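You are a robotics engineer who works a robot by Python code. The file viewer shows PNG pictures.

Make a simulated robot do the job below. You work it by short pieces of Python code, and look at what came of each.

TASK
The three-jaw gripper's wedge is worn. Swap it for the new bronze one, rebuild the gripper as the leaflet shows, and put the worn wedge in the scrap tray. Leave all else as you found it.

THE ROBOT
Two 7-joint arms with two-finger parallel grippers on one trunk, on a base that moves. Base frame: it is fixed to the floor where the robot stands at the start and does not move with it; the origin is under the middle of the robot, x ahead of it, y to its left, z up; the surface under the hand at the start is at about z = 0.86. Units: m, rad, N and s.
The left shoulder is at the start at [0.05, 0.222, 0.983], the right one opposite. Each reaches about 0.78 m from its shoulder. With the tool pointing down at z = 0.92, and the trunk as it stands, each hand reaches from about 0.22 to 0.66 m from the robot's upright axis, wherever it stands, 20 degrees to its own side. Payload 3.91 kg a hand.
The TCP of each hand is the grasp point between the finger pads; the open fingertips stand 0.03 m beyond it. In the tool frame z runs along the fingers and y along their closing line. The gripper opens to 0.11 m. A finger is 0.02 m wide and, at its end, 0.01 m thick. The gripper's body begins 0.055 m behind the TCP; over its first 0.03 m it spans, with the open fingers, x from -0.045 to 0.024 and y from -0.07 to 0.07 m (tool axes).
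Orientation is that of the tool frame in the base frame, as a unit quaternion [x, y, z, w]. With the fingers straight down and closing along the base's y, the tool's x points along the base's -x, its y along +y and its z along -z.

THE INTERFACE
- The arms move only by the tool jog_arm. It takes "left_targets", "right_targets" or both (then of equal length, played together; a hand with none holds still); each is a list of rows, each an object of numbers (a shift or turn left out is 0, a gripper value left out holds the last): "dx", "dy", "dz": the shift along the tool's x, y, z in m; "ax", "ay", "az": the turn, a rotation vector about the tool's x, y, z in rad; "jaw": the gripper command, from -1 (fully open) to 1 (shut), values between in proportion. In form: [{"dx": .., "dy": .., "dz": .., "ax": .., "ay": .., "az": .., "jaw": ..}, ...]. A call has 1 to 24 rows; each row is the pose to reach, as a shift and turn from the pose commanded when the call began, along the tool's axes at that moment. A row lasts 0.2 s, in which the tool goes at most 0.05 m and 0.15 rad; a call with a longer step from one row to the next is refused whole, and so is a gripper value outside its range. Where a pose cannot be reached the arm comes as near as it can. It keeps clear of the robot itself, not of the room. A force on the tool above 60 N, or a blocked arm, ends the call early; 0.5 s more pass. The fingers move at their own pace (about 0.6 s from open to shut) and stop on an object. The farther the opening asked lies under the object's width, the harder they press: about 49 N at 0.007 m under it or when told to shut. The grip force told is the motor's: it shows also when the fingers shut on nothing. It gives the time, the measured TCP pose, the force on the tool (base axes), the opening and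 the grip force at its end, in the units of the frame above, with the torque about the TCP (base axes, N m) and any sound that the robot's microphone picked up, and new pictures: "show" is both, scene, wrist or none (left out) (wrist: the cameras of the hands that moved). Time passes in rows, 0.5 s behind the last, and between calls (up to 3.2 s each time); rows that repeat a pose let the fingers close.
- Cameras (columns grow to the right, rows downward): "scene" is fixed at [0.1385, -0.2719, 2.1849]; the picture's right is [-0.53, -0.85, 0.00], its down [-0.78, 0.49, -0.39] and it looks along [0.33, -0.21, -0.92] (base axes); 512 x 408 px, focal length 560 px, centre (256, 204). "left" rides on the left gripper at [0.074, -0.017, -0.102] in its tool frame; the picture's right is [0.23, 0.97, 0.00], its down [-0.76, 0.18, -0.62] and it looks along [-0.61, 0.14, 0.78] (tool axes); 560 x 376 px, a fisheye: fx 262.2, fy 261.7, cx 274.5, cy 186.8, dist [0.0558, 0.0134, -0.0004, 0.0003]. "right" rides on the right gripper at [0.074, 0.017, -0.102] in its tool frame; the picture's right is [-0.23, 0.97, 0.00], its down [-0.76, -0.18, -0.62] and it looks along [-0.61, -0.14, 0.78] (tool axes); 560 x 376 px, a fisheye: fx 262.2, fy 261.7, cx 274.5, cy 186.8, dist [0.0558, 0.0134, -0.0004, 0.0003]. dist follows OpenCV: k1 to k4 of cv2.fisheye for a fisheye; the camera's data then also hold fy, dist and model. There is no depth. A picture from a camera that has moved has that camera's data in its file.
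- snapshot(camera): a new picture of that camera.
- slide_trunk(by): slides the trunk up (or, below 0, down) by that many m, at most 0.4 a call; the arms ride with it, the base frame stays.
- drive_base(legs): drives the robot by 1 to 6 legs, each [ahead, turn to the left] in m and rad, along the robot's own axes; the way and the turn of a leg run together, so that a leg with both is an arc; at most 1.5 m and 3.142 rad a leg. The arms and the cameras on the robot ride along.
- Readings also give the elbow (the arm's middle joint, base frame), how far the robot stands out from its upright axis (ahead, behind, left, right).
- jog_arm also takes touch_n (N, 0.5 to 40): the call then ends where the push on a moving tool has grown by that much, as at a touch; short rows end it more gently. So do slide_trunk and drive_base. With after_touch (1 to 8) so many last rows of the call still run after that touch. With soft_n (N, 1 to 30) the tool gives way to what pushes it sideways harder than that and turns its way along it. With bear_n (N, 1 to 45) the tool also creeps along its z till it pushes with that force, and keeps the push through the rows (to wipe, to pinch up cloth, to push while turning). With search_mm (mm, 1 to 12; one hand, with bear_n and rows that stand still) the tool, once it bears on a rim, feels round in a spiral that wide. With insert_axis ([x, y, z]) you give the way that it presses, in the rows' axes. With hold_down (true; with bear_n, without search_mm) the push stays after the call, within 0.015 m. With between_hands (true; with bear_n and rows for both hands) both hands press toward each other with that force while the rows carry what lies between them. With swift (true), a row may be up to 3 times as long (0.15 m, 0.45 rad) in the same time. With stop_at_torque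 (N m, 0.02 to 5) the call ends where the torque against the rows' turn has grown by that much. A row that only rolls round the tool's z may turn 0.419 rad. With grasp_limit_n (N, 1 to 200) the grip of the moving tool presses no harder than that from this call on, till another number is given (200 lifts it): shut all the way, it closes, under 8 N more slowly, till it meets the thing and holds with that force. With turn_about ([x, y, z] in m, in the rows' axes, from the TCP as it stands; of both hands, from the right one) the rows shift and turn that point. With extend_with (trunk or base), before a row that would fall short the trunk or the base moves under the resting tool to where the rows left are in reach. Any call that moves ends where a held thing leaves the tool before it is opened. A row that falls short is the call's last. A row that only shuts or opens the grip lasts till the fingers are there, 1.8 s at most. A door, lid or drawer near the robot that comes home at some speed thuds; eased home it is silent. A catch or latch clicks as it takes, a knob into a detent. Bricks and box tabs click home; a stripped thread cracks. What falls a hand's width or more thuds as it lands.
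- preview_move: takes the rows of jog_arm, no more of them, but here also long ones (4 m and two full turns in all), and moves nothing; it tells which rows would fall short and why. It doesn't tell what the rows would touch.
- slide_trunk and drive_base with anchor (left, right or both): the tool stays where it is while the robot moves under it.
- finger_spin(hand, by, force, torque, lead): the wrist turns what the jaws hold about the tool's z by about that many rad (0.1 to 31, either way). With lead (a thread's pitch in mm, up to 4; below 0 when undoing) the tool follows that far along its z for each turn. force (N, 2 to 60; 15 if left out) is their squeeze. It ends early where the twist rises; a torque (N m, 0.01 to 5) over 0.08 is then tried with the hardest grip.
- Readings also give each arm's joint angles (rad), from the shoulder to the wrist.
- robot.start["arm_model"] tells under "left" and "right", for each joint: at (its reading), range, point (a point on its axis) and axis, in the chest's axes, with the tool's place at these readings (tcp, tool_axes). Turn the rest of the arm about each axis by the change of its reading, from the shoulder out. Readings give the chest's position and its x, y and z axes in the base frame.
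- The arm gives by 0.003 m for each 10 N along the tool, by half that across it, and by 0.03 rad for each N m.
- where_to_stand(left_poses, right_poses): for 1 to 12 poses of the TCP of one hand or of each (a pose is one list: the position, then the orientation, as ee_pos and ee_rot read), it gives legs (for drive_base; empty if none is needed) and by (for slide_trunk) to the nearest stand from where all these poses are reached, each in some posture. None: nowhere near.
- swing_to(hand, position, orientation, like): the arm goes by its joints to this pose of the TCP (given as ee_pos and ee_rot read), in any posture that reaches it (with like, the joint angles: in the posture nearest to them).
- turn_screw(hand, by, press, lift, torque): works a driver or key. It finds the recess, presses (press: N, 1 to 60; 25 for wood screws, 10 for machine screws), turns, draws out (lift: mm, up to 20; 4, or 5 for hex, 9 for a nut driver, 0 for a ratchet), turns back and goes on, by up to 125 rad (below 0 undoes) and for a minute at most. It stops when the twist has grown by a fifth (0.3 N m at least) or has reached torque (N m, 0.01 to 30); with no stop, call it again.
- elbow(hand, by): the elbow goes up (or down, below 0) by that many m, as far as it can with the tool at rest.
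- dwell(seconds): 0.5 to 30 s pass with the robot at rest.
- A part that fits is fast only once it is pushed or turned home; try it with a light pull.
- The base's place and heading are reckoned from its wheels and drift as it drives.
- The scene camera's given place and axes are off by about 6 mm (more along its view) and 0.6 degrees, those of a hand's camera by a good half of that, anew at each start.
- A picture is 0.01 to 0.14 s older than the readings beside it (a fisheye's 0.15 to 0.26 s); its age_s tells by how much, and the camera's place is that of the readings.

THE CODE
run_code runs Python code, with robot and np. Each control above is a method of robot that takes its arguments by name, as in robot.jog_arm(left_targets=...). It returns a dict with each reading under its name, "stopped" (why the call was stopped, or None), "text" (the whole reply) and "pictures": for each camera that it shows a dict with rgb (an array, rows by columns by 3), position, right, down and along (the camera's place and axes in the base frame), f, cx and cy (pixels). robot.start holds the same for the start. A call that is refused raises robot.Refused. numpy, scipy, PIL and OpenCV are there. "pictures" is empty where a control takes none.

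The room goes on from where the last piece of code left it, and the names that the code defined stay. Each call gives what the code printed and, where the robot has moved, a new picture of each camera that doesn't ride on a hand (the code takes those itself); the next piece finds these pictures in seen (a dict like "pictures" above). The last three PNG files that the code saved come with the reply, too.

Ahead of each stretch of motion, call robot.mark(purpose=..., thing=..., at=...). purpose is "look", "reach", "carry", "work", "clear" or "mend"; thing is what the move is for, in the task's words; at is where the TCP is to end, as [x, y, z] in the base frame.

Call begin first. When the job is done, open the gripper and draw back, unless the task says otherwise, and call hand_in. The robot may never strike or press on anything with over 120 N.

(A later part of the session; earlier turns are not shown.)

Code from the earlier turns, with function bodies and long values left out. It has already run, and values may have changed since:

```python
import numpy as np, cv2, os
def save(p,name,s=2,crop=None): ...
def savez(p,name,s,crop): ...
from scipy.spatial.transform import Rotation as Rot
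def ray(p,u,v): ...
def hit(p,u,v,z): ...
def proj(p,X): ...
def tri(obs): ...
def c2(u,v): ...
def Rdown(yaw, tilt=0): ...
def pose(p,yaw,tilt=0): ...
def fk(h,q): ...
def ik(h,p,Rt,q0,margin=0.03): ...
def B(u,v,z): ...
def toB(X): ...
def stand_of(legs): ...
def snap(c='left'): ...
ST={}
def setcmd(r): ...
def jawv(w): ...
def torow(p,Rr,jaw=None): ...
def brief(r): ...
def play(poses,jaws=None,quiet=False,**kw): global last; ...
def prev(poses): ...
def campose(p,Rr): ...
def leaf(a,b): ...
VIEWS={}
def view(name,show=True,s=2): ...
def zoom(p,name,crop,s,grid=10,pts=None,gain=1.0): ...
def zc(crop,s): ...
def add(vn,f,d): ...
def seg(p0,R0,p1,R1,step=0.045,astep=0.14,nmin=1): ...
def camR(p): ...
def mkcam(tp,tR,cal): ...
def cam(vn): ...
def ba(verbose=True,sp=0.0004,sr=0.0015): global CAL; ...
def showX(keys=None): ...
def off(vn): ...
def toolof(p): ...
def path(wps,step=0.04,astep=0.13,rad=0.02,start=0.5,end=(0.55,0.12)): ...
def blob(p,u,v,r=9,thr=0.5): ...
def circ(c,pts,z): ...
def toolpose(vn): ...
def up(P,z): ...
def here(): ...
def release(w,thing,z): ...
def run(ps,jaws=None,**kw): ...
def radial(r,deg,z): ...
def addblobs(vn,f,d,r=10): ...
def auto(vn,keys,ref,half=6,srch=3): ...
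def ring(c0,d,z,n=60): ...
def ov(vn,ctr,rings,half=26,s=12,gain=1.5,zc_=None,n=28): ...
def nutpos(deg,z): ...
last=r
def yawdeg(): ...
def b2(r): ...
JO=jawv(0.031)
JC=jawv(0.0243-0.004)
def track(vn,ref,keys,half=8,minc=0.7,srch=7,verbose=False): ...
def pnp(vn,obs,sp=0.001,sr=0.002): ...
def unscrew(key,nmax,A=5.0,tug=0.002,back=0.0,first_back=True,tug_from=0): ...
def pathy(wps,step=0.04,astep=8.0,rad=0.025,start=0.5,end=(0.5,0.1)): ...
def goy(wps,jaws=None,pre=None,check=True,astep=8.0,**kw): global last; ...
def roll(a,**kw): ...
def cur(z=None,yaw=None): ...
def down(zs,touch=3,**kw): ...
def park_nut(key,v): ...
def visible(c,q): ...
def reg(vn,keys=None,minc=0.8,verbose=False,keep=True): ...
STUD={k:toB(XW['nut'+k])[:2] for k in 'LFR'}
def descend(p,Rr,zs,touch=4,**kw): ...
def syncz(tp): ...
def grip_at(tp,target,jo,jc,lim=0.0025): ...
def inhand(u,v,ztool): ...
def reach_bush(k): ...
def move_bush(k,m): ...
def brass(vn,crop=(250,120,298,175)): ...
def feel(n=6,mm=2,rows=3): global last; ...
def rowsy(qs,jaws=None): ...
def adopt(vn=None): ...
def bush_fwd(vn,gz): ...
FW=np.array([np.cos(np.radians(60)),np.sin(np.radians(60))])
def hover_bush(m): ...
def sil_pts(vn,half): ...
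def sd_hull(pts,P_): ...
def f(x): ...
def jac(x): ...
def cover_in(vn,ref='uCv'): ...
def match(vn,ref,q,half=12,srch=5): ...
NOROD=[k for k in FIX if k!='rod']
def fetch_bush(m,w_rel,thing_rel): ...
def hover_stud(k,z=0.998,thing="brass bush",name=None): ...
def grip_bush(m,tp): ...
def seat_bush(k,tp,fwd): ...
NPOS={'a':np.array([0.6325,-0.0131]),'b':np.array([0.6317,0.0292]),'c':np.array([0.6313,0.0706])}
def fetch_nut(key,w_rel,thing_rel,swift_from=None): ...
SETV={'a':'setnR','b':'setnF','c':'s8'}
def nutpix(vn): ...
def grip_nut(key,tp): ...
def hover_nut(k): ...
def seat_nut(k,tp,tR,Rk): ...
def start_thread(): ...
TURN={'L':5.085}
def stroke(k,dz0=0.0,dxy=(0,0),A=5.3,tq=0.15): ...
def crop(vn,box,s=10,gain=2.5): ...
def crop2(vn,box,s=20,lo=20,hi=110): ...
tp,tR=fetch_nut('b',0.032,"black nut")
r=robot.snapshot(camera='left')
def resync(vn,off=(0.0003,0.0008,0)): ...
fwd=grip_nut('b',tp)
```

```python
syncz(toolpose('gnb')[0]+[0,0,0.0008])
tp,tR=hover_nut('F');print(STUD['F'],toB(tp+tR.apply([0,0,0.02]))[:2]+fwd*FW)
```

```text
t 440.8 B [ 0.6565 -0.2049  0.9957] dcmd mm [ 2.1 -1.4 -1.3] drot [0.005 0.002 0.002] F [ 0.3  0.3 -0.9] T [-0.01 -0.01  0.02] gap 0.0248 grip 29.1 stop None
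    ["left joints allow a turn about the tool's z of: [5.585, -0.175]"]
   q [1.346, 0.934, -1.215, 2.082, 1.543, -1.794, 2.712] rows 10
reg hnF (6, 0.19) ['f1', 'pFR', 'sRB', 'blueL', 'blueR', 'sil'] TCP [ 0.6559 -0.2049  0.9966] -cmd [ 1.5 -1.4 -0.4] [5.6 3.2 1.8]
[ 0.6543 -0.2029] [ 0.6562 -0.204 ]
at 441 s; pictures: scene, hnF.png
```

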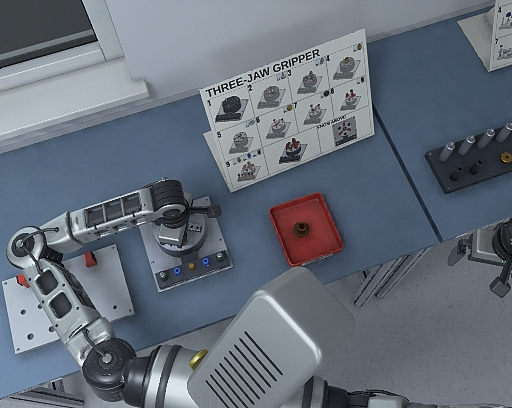

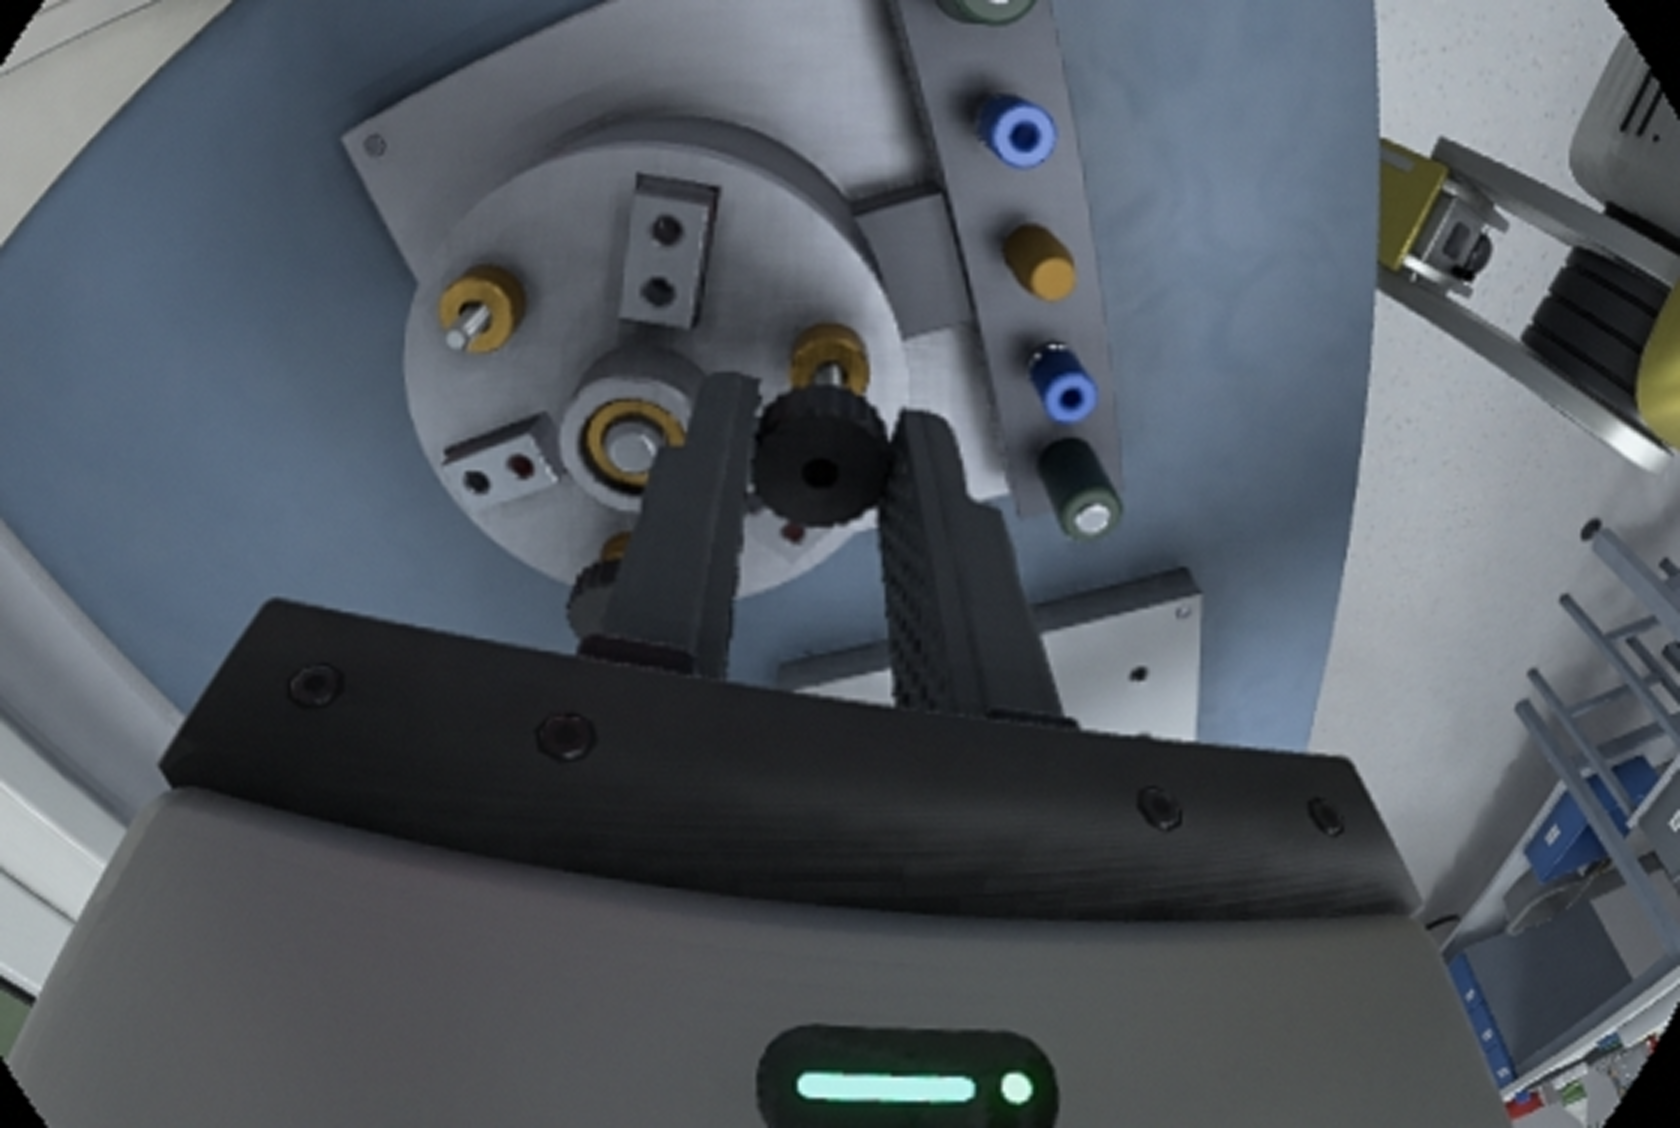

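```python
Rk=ST['R'];ST['R']=Rot.from_rotvec([0.0048,0.0022,0.0018])*Rk
tp,tR=seat_nut('F',tp,tR,Rk);print(STUD['F'],toB(tp+tR.apply([0,0,0.02]))[:2]+fwd*FW)
```

```text
shift [-0.002   0.0011]
t 442.8 B [ 0.6528 -0.2039  0.9759] dcmd mm [ 0.4 -1.5 -0.3] drot [-0.    -0.004  0.002] F [-0.   0.1  0.6] T [ 0.01  0.01 -0.02] gap 0.0248 grip 29.0 stop stopped in row 7 (
reg dnF (5, 0.22) ['pFR', 'sRB', 'blueL', 'blueR', 'sil'] TCP [ 0.6541 -0.2033  0.9762] -cmd [ 1.6 -0.9  0. ] [-1.  -5.1  2.5]
[ 0.6543 -0.2029] [ 0.6546 -0.2025]
at 443 s; pictures: scene, dnF.png
```

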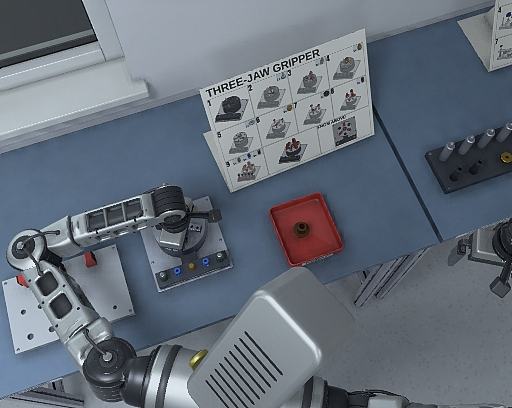

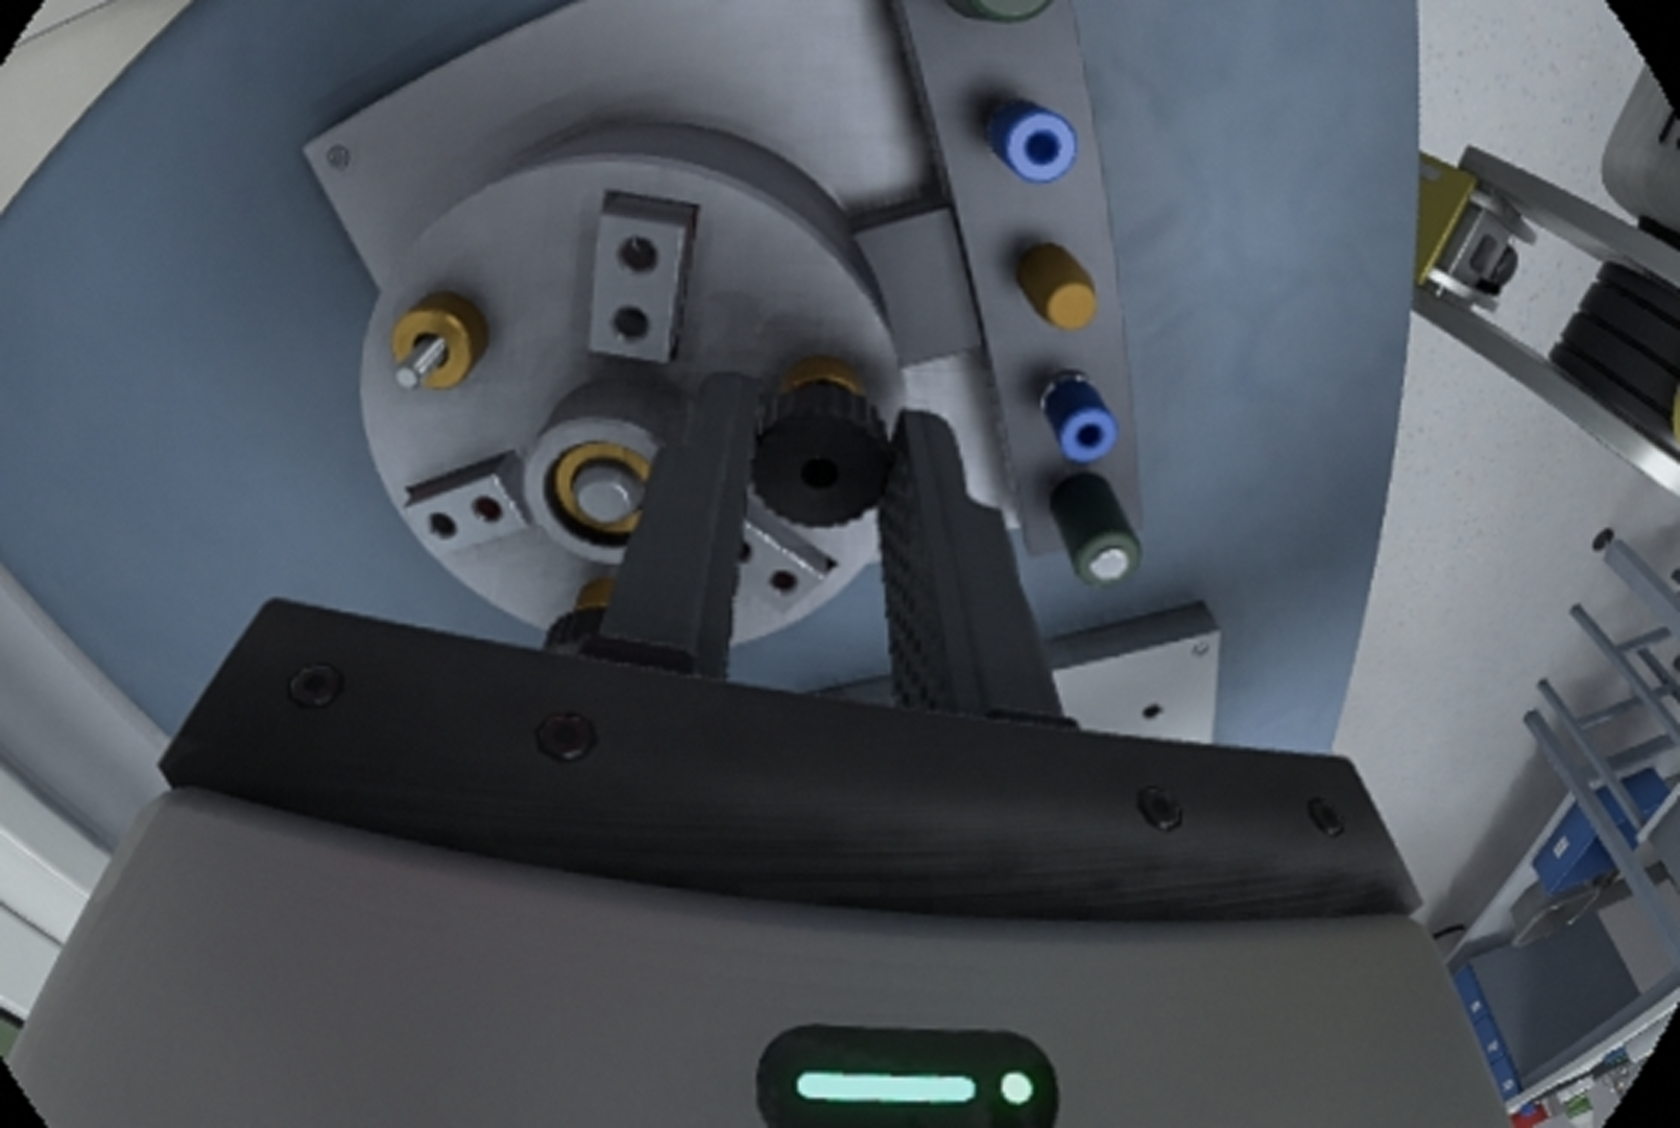

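```python
def start_thread(fw):
    robot.mark(purpose="work",thing="black nut",at=(ST['p']-[0,0,0.004]).tolist())
    A=min(5.4,last['left_joint angles'][6]+2.68)
    r=play([(ST['p']-[0,0,0.0012],ST['R'])],quiet=True);b2(r)
    c=np.array([-fw,0,0]);R0=ST['R']
    r=roll(A,dz=-0.001*A/6.283,tug=0.003,stop_at_torque=0.15,turn_about=c.tolist())
    ST['p']=ST['p']+R0.apply(c)-ST['R'].apply(c);F=b2(r)
    return A,F,toB(ST['R'].apply(c))[:2]
A,F,dc=start_thread(0.0008);TURN['F']=A;print(A,dc)
p=view('tF',s=2);p['contact']=True
```

```text
t 443.1 z 0.9759 d [ 0.3 -1.5  0.9] F [-0.1  0.1  2.9] Tz 0.01 gap 0.0248 28.5 q [ 1.3   0.95 -1.23  2.1   1.49 -1.75  2.71] []
t 446.4 z 0.9750 d [ 1.5 -0.  -2.1] F [ 1.1  0.  -3.6] Tz 0.01 gap 0.0248 28.8 q [ 1.39  0.97 -1.32  2.1   1.52 -1.7  -2.68] []
5.392 [-0.0003  0.0007]
at 446 s; pictures: scene, tF.png
```

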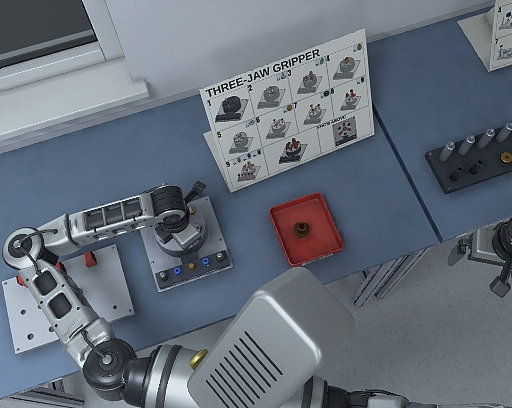

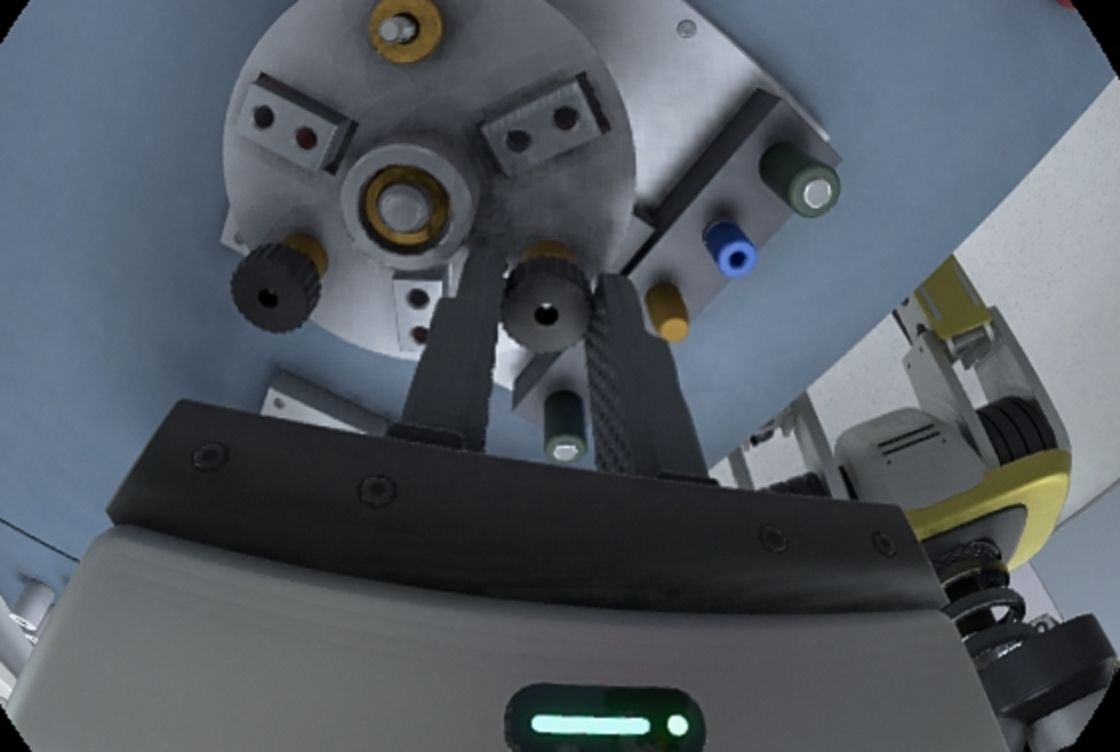

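```python
def stroke(k,dz0=0.0,dxy=(0,0),A=5.4,tq=0.15,jaw=None,back=None,maxr=0.41):
    r=roll(-(back or A),dz=dz0,dxy=dxy,pre=JO,jaw=jaw or JC);b2(r)
    if r['stopped']: raise RuntimeError(r['stopped'])
    y0=ST['yaw']
    r=roll(A,dz=-0.001*A/6.283,stop_at_torque=tq,maxr=maxr);F=b2(r)
    TURN[k]+=np.radians(y0-ST['yaw']);print('  turned',TURN[k],r['stopped'])
    return r,F
def rundown(k,dc):
    r,F=stroke(k,dz0=-0.0012,dxy=tuple(dc))
    for i in range(2):
        if r['stopped'] or np.linalg.norm(F)>10: return r
        r,F=stroke(k,dxy=tuple(np.clip(F[:2]*0.00005,-0.0003,0.0003)))
    if r['stopped'] or np.linalg.norm(F)>10: return r
    r,F=stroke(k,A=5.45,back=5.4,tq=0.42,jaw=1.0,maxr=0.32)
    return r
r=rundown('F',dc)
p=view('tF2',s=2);p['contact']=True
```

```text
t 450.6 z 0.9773 d [ 1.2 -2.   1.4] F [ 0.  -1.6 -0.1] Tz 0.02 gap 0.0244 28.1 q [ 1.3   0.95 -1.24  2.1   1.49 -1.75  2.72] []
t 453.9 z 0.9757 d [2.1 0.1 0.6] F [-0.5 -0.4  2. ] Tz 0.06 gap 0.0243 28.1 q [ 1.35  0.96 -1.31  2.1   1.5  -1.7  -2.69] []
  turned 10.792000000000002 None
t 458.2 z 0.9743 d [ 0.4 -0.7 -0.8] F [ 1.  -0.4 -0.3] Tz 0.01 gap 0.0246 28.5 q [ 1.24  0.94 -1.18  2.1   1.46 -1.78  2.71] []
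t 461.3 z 0.9748 d [ 0.4 -1.5  0.6] F [1.  0.3 0.3] Tz 0.01 gap 0.0246 28.4 q [ 1.33  0.96 -1.3   2.1   1.49 -1.7  -2.68] []
  turned 16.192000000000004 None
t 465.6 z 0.9749 d [ 1.1 -1.6  0.7] F [ 0.1 -0.6  0.4] Tz -0.05 gap 0.0247 29.2 q [ 1.24  0.94 -1.17  2.1   1.46 -1.78  2.72] []
t 468.9 z 0.9747 d [ 1.1 -0.5  1.3] F [-0.  -0.8 -0.2] Tz 0.01 gap 0.0247 28.9 q [ 1.33  0.96 -1.29  2.1   1.49 -1.7  -2.69] []
  turned 21.592000000000006 None
t 472.8 z 0.9747 d [ 1.3 -0.2  1.3] F [-1.  -1.2  0.3] Tz 0.01 gap 0.0242 48.7 q [ 1.22  0.94 -1.17  2.1   1.45 -1.76  2.7 ] []
t 478.4 z 0.9748 d [ 1.2 -2.   0. ] F [0.9 0.2 0.4] Tz -0.17 gap 0.0242 49.0 q [ 1.33  0.96 -1.3   2.1   1.49 -1.7  -2.46] ['stopped in row 18 (left hand): the torque grew by the amount asked; the commanded pose is now the measured one']
  turned 26.765095604094462 stopped in row 18 (left hand): the torque grew by the amount asked; the commanded pose is now the measured one
at 478 s; pictures: scene, tF2.png
```

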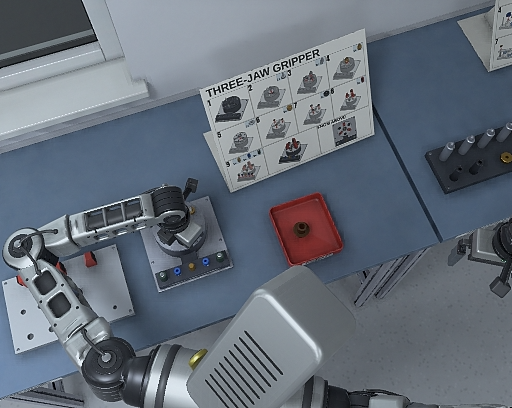

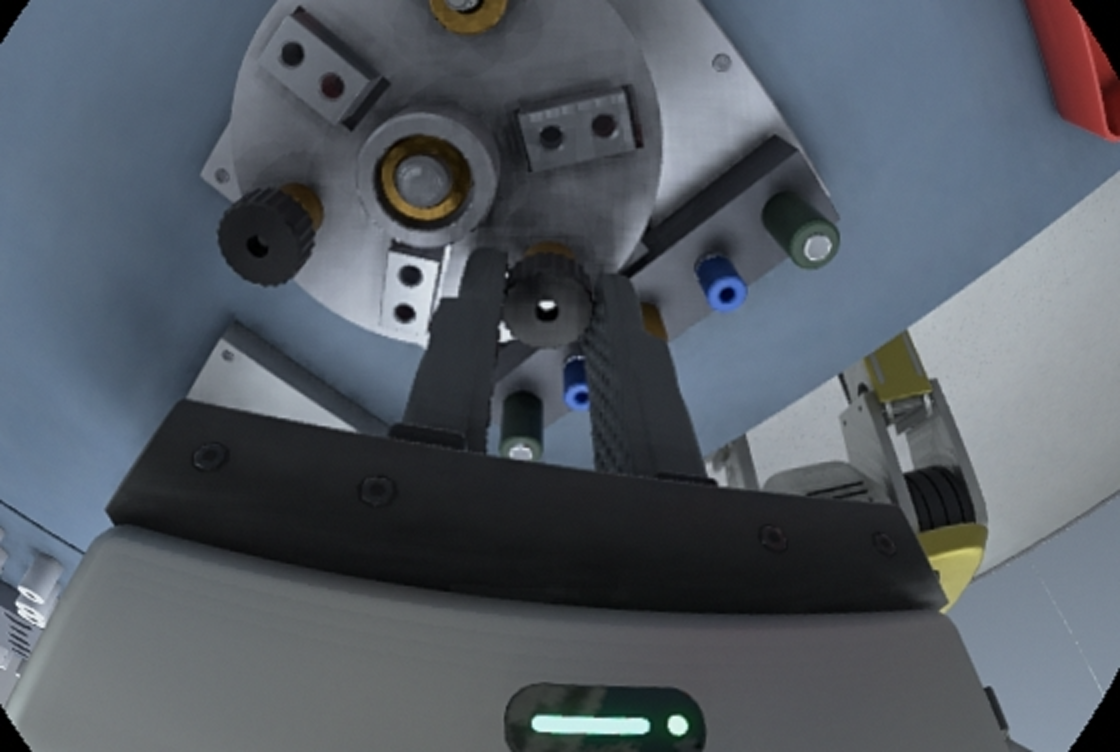

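```python
res=reg('tF2',NOROD)
print(np.round((Rot.from_quat(last['left_ee_rot'])*ST['R'].inv()).as_rotvec(),4))
if res is not None: resync('tF2',off=(0,0,0))
print(cur())
tp,tR=fetch_nut('c',0.032,"black nut")
save(VIEWS['fnc'],'a.png',2)
```

```text
reg tF2 (5, 0.2) ['pBR', 'sRF', 'sLB', 'blueR', 'greenR'] TCP [ 0.6546 -0.2027  0.973 ] -cmd [ 1.8 -1.  -1.8] [ 0.8  2.1 -6.5]
[-0.0017  0.0011  0.    ]
(np.float64(0.654406424580487), np.float64(-0.20306628933253068), np.float64(0.97358393595185), np.float64(-236.1241197133865))
t 482.7 B [0.6272 0.0704 0.9445] dcmd mm [-4.7 -0.6 -0.5] drot [-0.001  0.002  0.011] F [-1.   0.1  0.7] T [0.04 0.01 0.02] gap 0.0344 grip 0.0 stop None
    ["left joints allow a turn about the tool's z of: [4.887, -1.047]"]
   q [1.185, 2.047, -1.426, 2.347, 1.559, -1.307, 1.915] rows 17
t 483.6 B [0.6268 0.071  0.9282] dcmd mm [-5.1 -0.   1.2] drot [-0.003  0.001  0.01 ] F [-0.2 -0.7 -1.2] T [-0.01  0.01  0.  ] gap 0.0344 grip 0.0 stop None
    ["left joints allow a turn about the tool's z of: [4.887, -1.047]"]
   q [1.159, 2.026, -1.475, 2.337, 1.51, -1.25, 1.929] rows 3
reg fnc (6, 0.18) ['f2', 'f3', 'f4', 'f5', 'm1', 'pBR'] TCP [0.628  0.0703 0.9275] -cmd [-3.9 -0.7  0.5] [-1.3  0.4  6.1]
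at 484 s; pictures: scene, a.png
```

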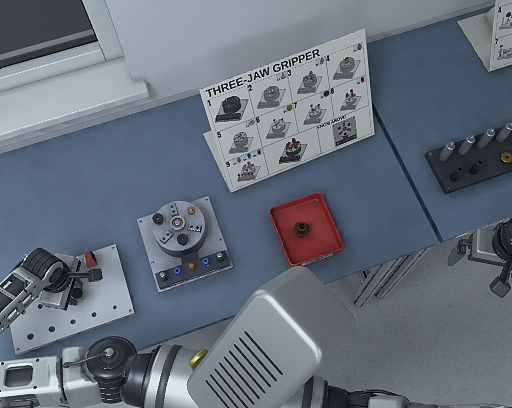

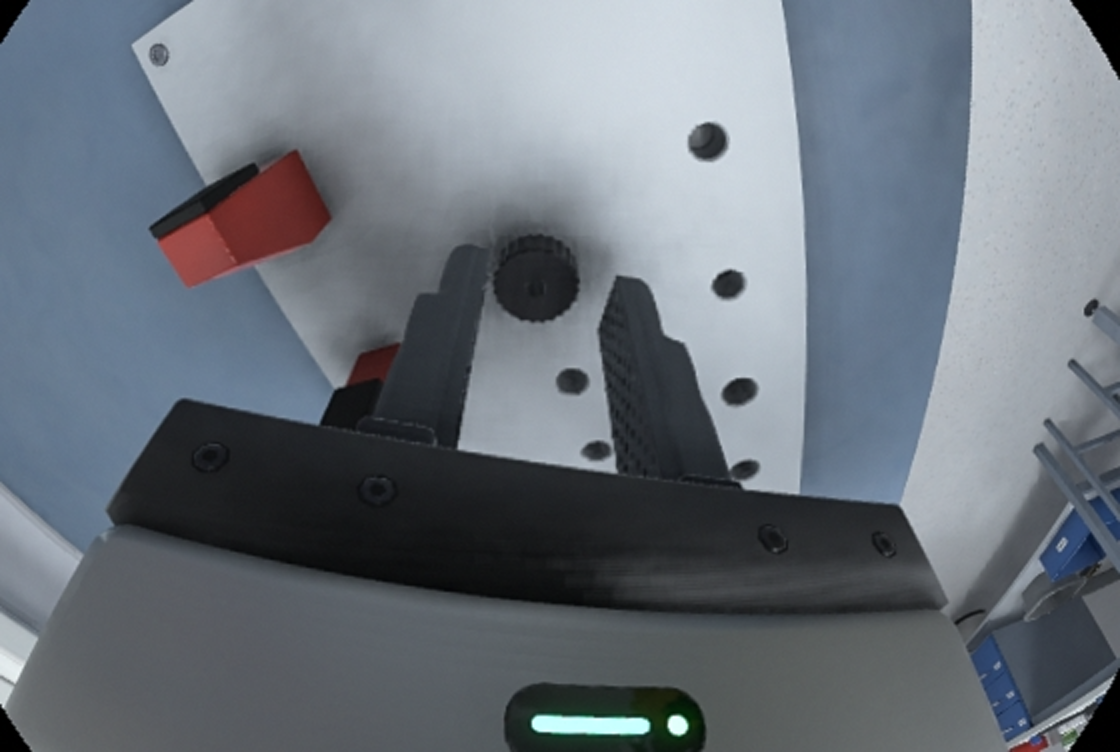

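```python
def grip_nut(key,tp):
    d=np.clip(NPOS[key]+0.0006*FW-toB(tp)[:2],-0.005,0.005);q=cur()
    goy([(q[0]+d[0],q[1]+d[1],0.9126,60)],step=0.012,start=None)
    r=play([here()],JC,quiet=True);b2(r)
    if not 0.023<r['left_finger_gap']<0.026: raise RuntimeError('gap')
    p=view('gn'+key,False);p['contact']=True;gp,gR=reg('gn'+key,NOROD)
    sp_=toolpose(SETV[key])[0]
    dv=match('gn'+key,SETV[key],(273.5,156),half=17,srch=4);print('match',dv,nutpix('gn'+key),nutpix(SETV[key]),'dz',gp[2]-sp_[2])
    fa=(NPOS[key]+0.0006*FW-toB(gp)[:2])@FW;fb=0.0006+dv[0][1]*0.00062+(gp[2]-sp_[2])*0.6
    print('fwd by fit',fa,'by pixels',fb);return (fa+fb)/2
resync('fnc');print(cur())
fwd=grip_nut('c',tp)
syncz(toolpose('gnc')[0]+[0,0,0.0005])
tp,tR=hover_nut('R');print(STUD['R'],toB(tp+tR.apply([0,0,0.02]))[:2]+fwd*FW)
```

```text
(np.float64(0.6278745297551035), np.float64(0.07129483893509928), np.float64(0.9277186503243157), np.float64(60.45539914648252))
t 484.5 B [0.6312 0.0719 0.9116] dcmd mm [-0.3 -0.2 -1. ] drot [-0.001  0.002  0.01 ] F [-0.4 -0.2 -0.3] T [ 0.   -0.01  0.  ] gap 0.0344 grip 0.1 stop None
    ["left joints allow a turn about the tool's z of: [4.887, -1.047]"]
   q [1.138, 1.995, -1.515, 2.311, 1.471, -1.203, 1.936] rows 3
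t 485.3 z 0.9125 d [-0.9 -1.1 -0.1] F [ 0.2 -0.1  0.1] Tz 0.0 gap 0.025 29.3 q [ 1.14  2.   -1.51  2.31  1.47 -1.2   1.94] []
reg gnc (4, 0.23) ['f2', 'f3', 'f4', 'pBR'] TCP [0.6319 0.0711 0.9109] -cmd [ 0.4 -1.  -1.7] [-1.   1.1  6.5]
match (array([0.5 , 1.25]), 0.98) 173.80228619813718 172.60218558282207 dz -0.0017657821182698319
fwd by fit -0.00016434750674416105 by pixels 0.0003155307290381008
t 488.0 B [ 0.7262 -0.2436  0.996 ] dcmd mm [ 2.2 -1.6 -1. ] drot [-0.001  0.002  0.01 ] F [ 0.7  1.  -0.3] T [ 0.02 -0.02 -0.04] gap 0.025 grip 29.0 stop None
    ["left joints allow a turn about the tool's z of: [5.411, -0.524]"]
   q [1.37, 0.794, -1.243, 1.738, 1.463, -1.773, 2.508] rows 12
reg hnR (8, 0.22) ['f1', 'pFR', 'sRF', 'sRB', 'blueL', 'blueR', 'greenR', 'sil'] TCP [ 0.7263 -0.2434  0.9968] -cmd [ 2.3 -1.4 -0.2] [0.4 5.2 8.3]
[ 0.7234 -0.2422] [ 0.7262 -0.2434]
at 488 s; pictures: scene, hnR.png
```

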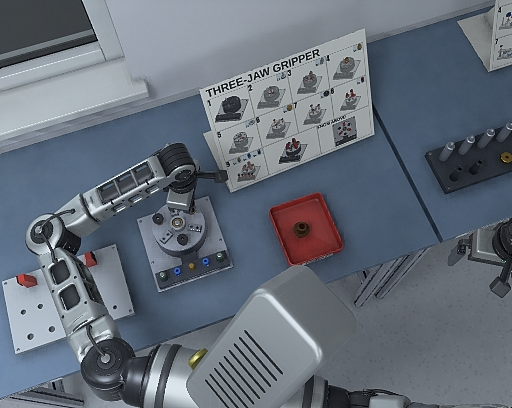

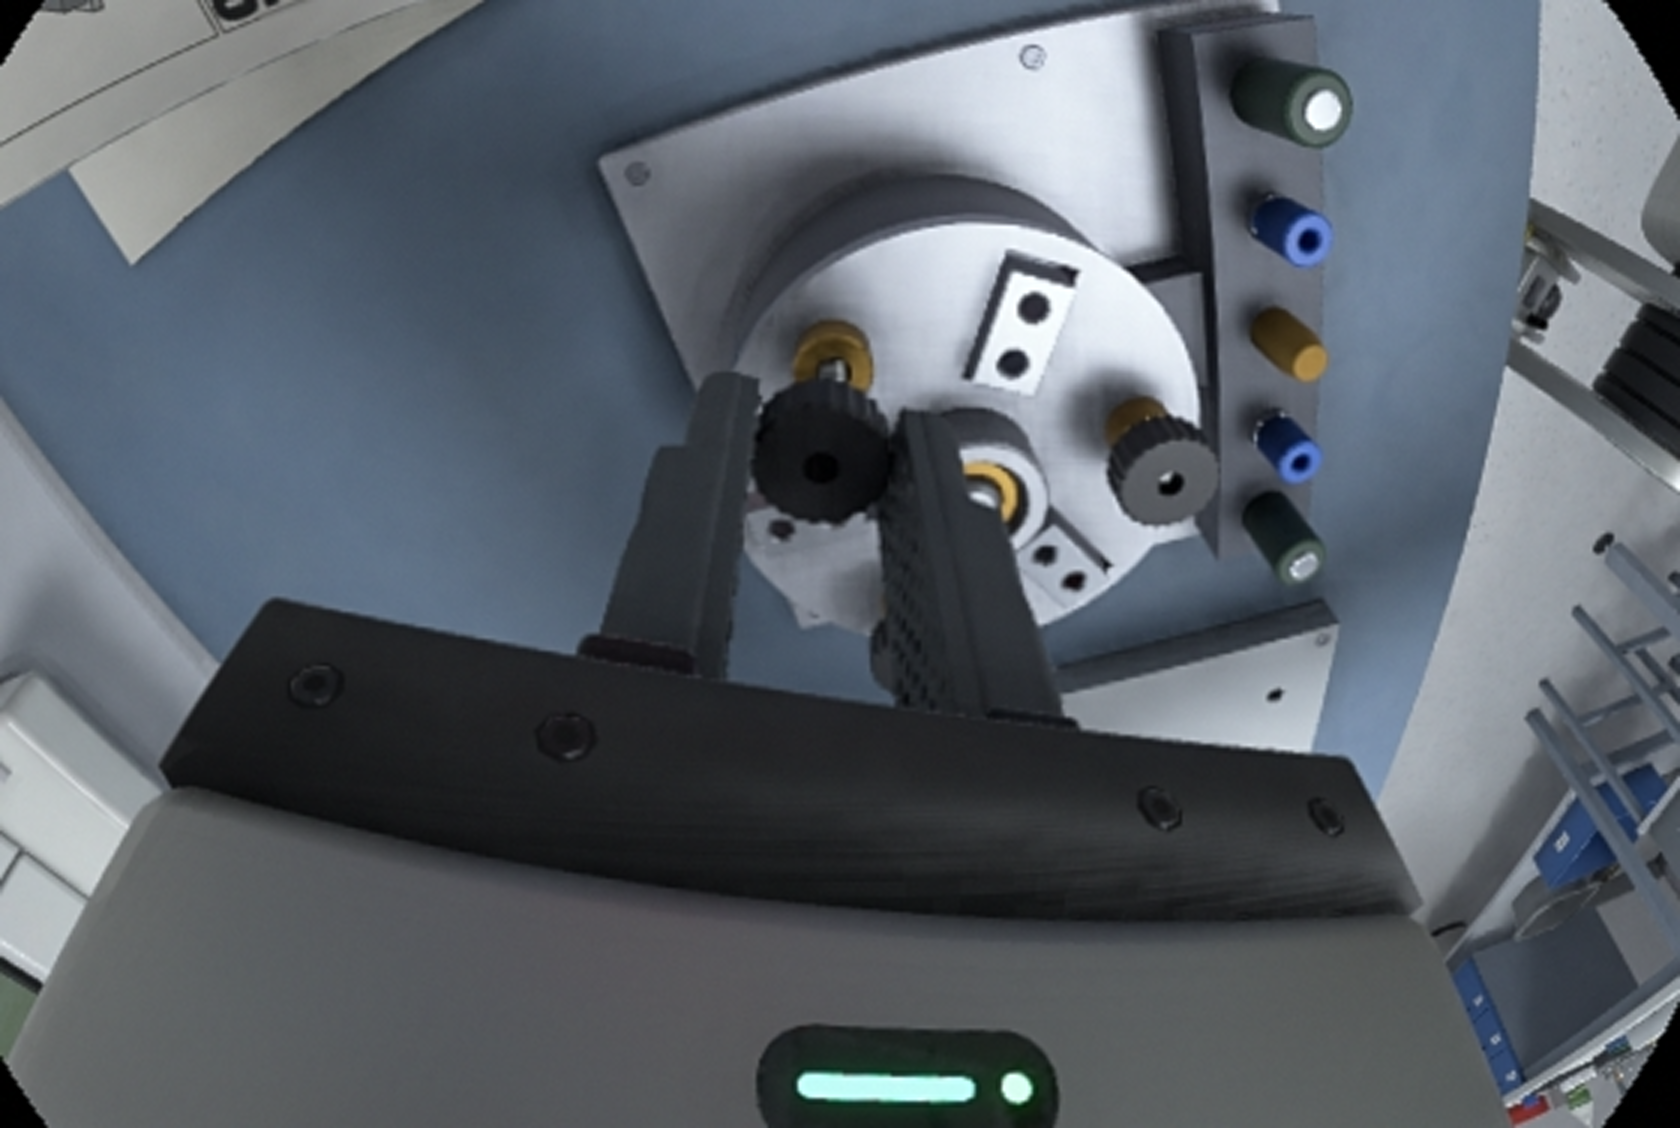

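```python
def seat_nut(k,tp,tR,Rk):
    b=toB(tp+tR.apply([0,0,0.02]))[:2]+fwd*FW;d=np.clip(STUD[k]-b,-0.004,0.004);print('shift',d)
    r=descend(ST['p']+B(*d,0),Rk,[0.993,0.989,0.985,0.981,0.978,0.975,0.972],touch=4)
    p=view('dn'+k,s=3);p['contact']=True;return reg('dn'+k,NOROD)
tp,tR=seat_nut('R',tp,tR,ST['R']);print(STUD['R'],toB(tp+tR.apply([0,0,0.02]))[:2]+fwd*FW)
```

```text
shift [-0.0028  0.0012]
t 489.9 B [ 0.7234 -0.2415  0.9776] dcmd mm [ 2.2 -0.7 -0.3] drot [-0.006 -0.001  0.008] F [ 3.1 -2.6  0.2] T [-0.01 -0.02  0.01] gap 0.025 grip 28.8 stop stopped in row 7 (
reg dnR (8, 0.2) ['f1', 'pFR', 'sRF', 'sRB', 'blueL', 'blueR', 'greenR', 'sil'] TCP [ 0.7239 -0.2414  0.9763] -cmd [ 2.7 -0.5 -1.6] [-6.2  1.5  8.2]
[ 0.7234 -0.2422] [ 0.7239 -0.2414]
at 490 s; pictures: scene, dnR.png
```

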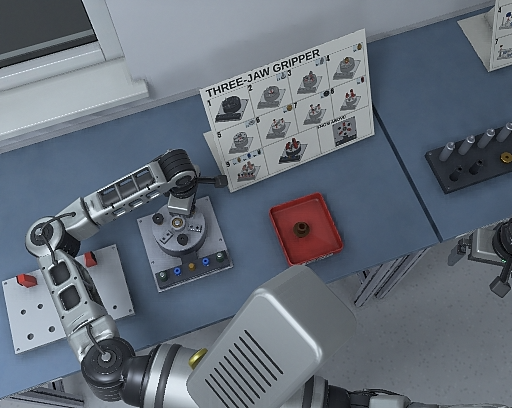

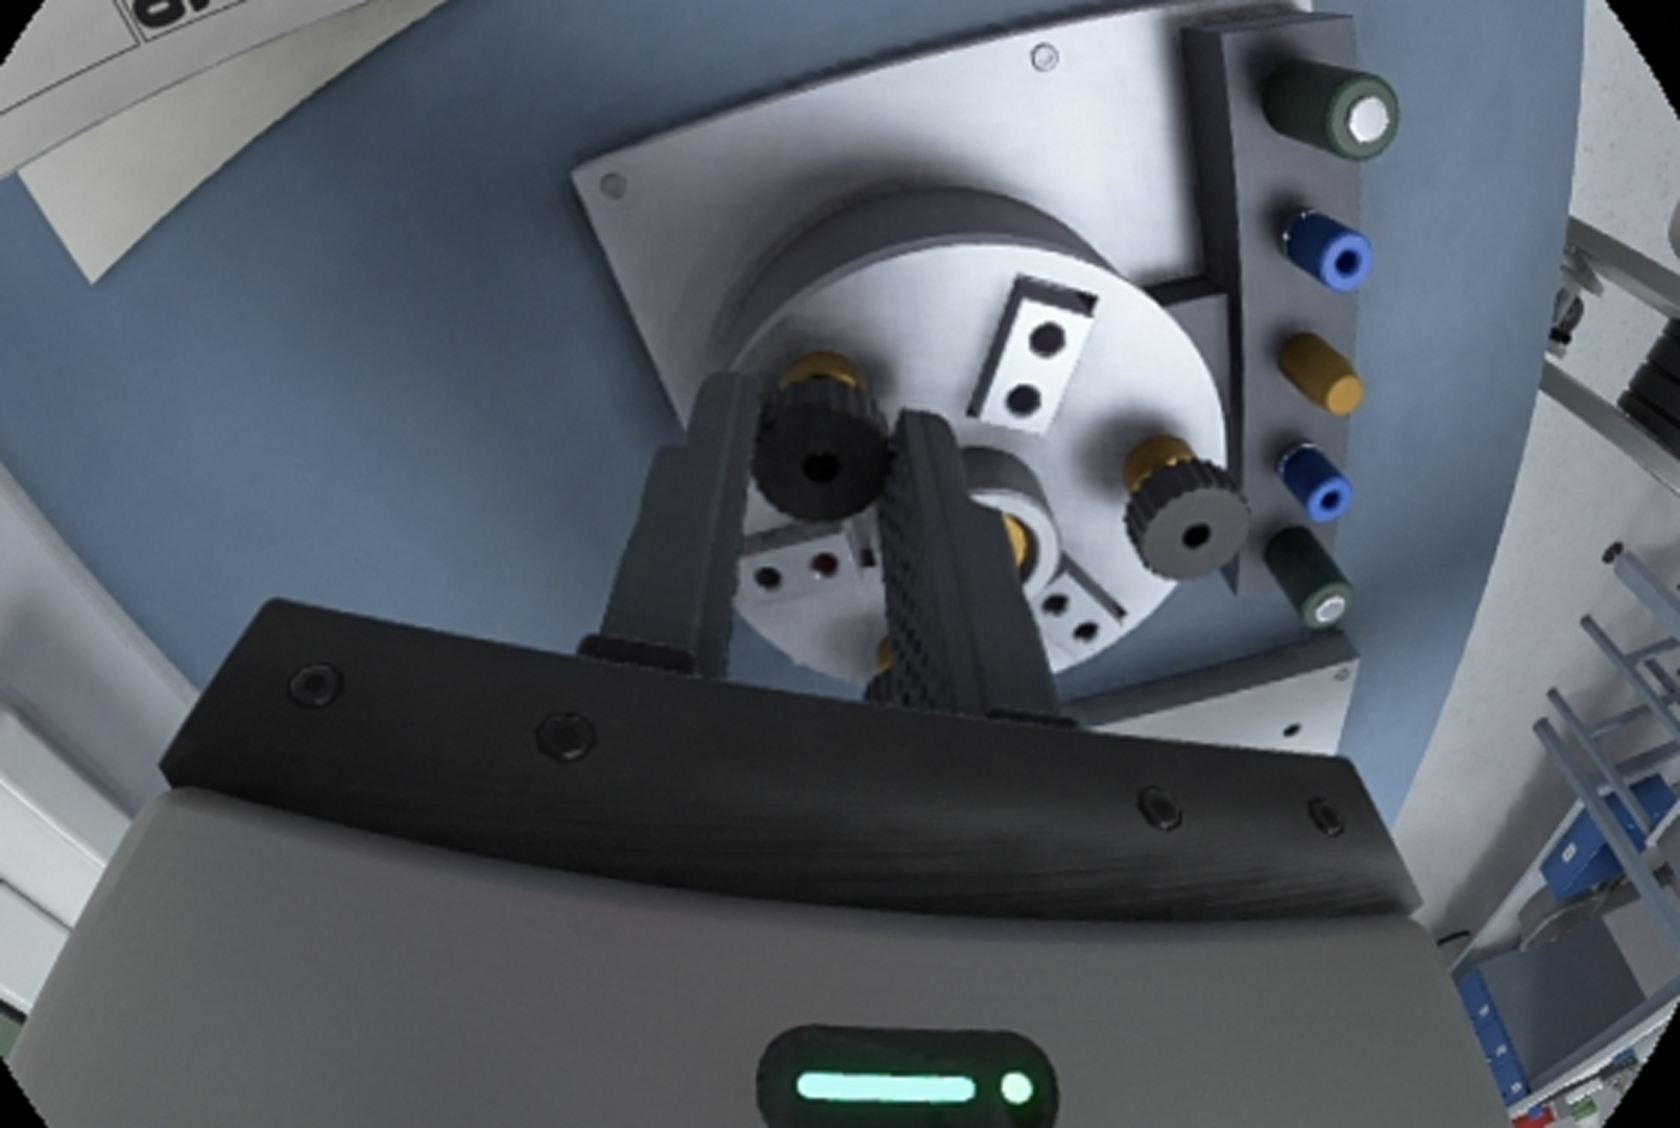

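```python
def start_thread(fw,sh=(0,0)):
    robot.mark(purpose="work",thing="black nut",at=(ST['p']-[0,0,0.004]).tolist())
    A=min(5.4,last['left_joint angles'][6]+2.7)
    r=play([(ST['p']+B(sh[0],sh[1],-0.0012),ST['R'])],quiet=True);b2(r)
    c=np.array([-fw,0,0]);R0=ST['R']
    r=roll(A,dz=-0.001*A/6.283,tug=0.003,stop_at_torque=0.15,turn_about=c.tolist())
    ST['p']=ST['p']+R0.apply(c)-ST['R'].apply(c);F=b2(r)
    return A,F,toB(ST['R'].apply(c))[:2]
A,F,dc=start_thread(0.0001,(0.0002,-0.0004));TURN['R']=A;print(A,dc)
if F[2]<-2 and not last['stopped'] and np.linalg.norm(F[:2])<8:
    r,F=stroke('R',dz0=-0.0012,dxy=tuple(dc+np.clip(F[:2]*0.00005,-0.0003,0.0003)),A=5.45)
    for i in range(2):
        if r['stopped'] or np.linalg.norm(F)>10: break
        r,F=stroke('R',dxy=tuple(np.clip(F[:2]*0.00005,-0.0003,0.0003)),A=5.45)
    if not(r['stopped'] or np.linalg.norm(F)>10):
        r,F=stroke('R',A=5.55,back=5.45,tq=0.42,jaw=1.0,maxr=0.32)
p=view('tR2',s=2);p['contact']=True
```

```text
t 490.2 z 0.9776 d [ 1.9 -0.4  0.9] F [ 2.  -0.2  2.8] Tz 0.0 gap 0.025 28.9 q [ 1.33  0.8  -1.25  1.76  1.43 -1.74  2.51] []
t 493.5 z 0.9758 d [ 1.8 -0.  -3.1] F [ 0.5 -3.7 -2.8] Tz 0.03 gap 0.025 29.1 q [ 1.43  0.82 -1.39  1.76  1.5  -1.67 -2.7 ] []
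5.212 [-0.0001  0.0001]
t 498.1 z 0.9766 d [ 1.8 -0.5 -1.1] F [-0.2 -0.5  1.7] Tz -0.03 gap 0.0245 28.8 q [ 1.32  0.8  -1.23  1.76  1.42 -1.76  2.75] []
t 501.5 z 0.9766 d [ 1.6  0.5 -0.2] F [-0.6 -2.4  0.7] Tz 0.02 gap 0.0245 28.6 q [ 1.41  0.82 -1.36  1.76  1.48 -1.68 -2.7 ] []
  turned 10.662 None
t 505.5 z 0.9769 d [0.8 0.3 0.1] F [ 3.3 -1.4  0. ] Tz 0.0 gap 0.025 28.8 q [ 1.31  0.8  -1.22  1.76  1.41 -1.77  2.75] []
t 508.8 z 0.9757 d [ 0.6 -0.7 -0.2] F [-0.6 -2.6 -1.4] Tz 0.01 gap 0.025 29.1 q [ 1.41  0.82 -1.37  1.76  1.48 -1.68 -2.7 ] []
  turned 16.112000000000002 None
t 513.1 z 0.9758 d [ 1.7  0.4 -0.1] F [ 2.1 -1.1 -0.3] Tz 0.03 gap 0.0247 28.8 q [ 1.3   0.8  -1.22  1.76  1.41 -1.76  2.74] []
t 516.2 z 0.9739 d [ 1.6  0.4 -1.2] F [-0.3 -0.2 -0.4] Tz 0.01 gap 0.0246 28.4 q [ 1.43  0.82 -1.39  1.76  1.49 -1.66 -2.69] []
  turned 21.562000000000005 None
t 520.4 z 0.9752 d [2.  0.2 0.1] F [ 3.4 -0.6 -0.1] Tz 0.01 gap 0.0244 49.1 q [ 1.29  0.79 -1.21  1.76  1.4  -1.76  2.75] []
t 526.2 z 0.9734 d [ 0.9 -0.6  0. ] F [-1.  -0.3 -0.1] Tz -0.22 gap 0.0239 49.3 q [ 1.43  0.82 -1.39  1.76  1.48 -1.66 -2.61] ['stopped in row 18 (left hand): the torque grew by the amount asked; the commanded pose is now the measured one']
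  turned 26.926277602063685 stopped in row 18 (left hand): the torque grew by the amount asked; the commanded pose is now the measured one
at 526 s; pictures: scene, tR2.png
```

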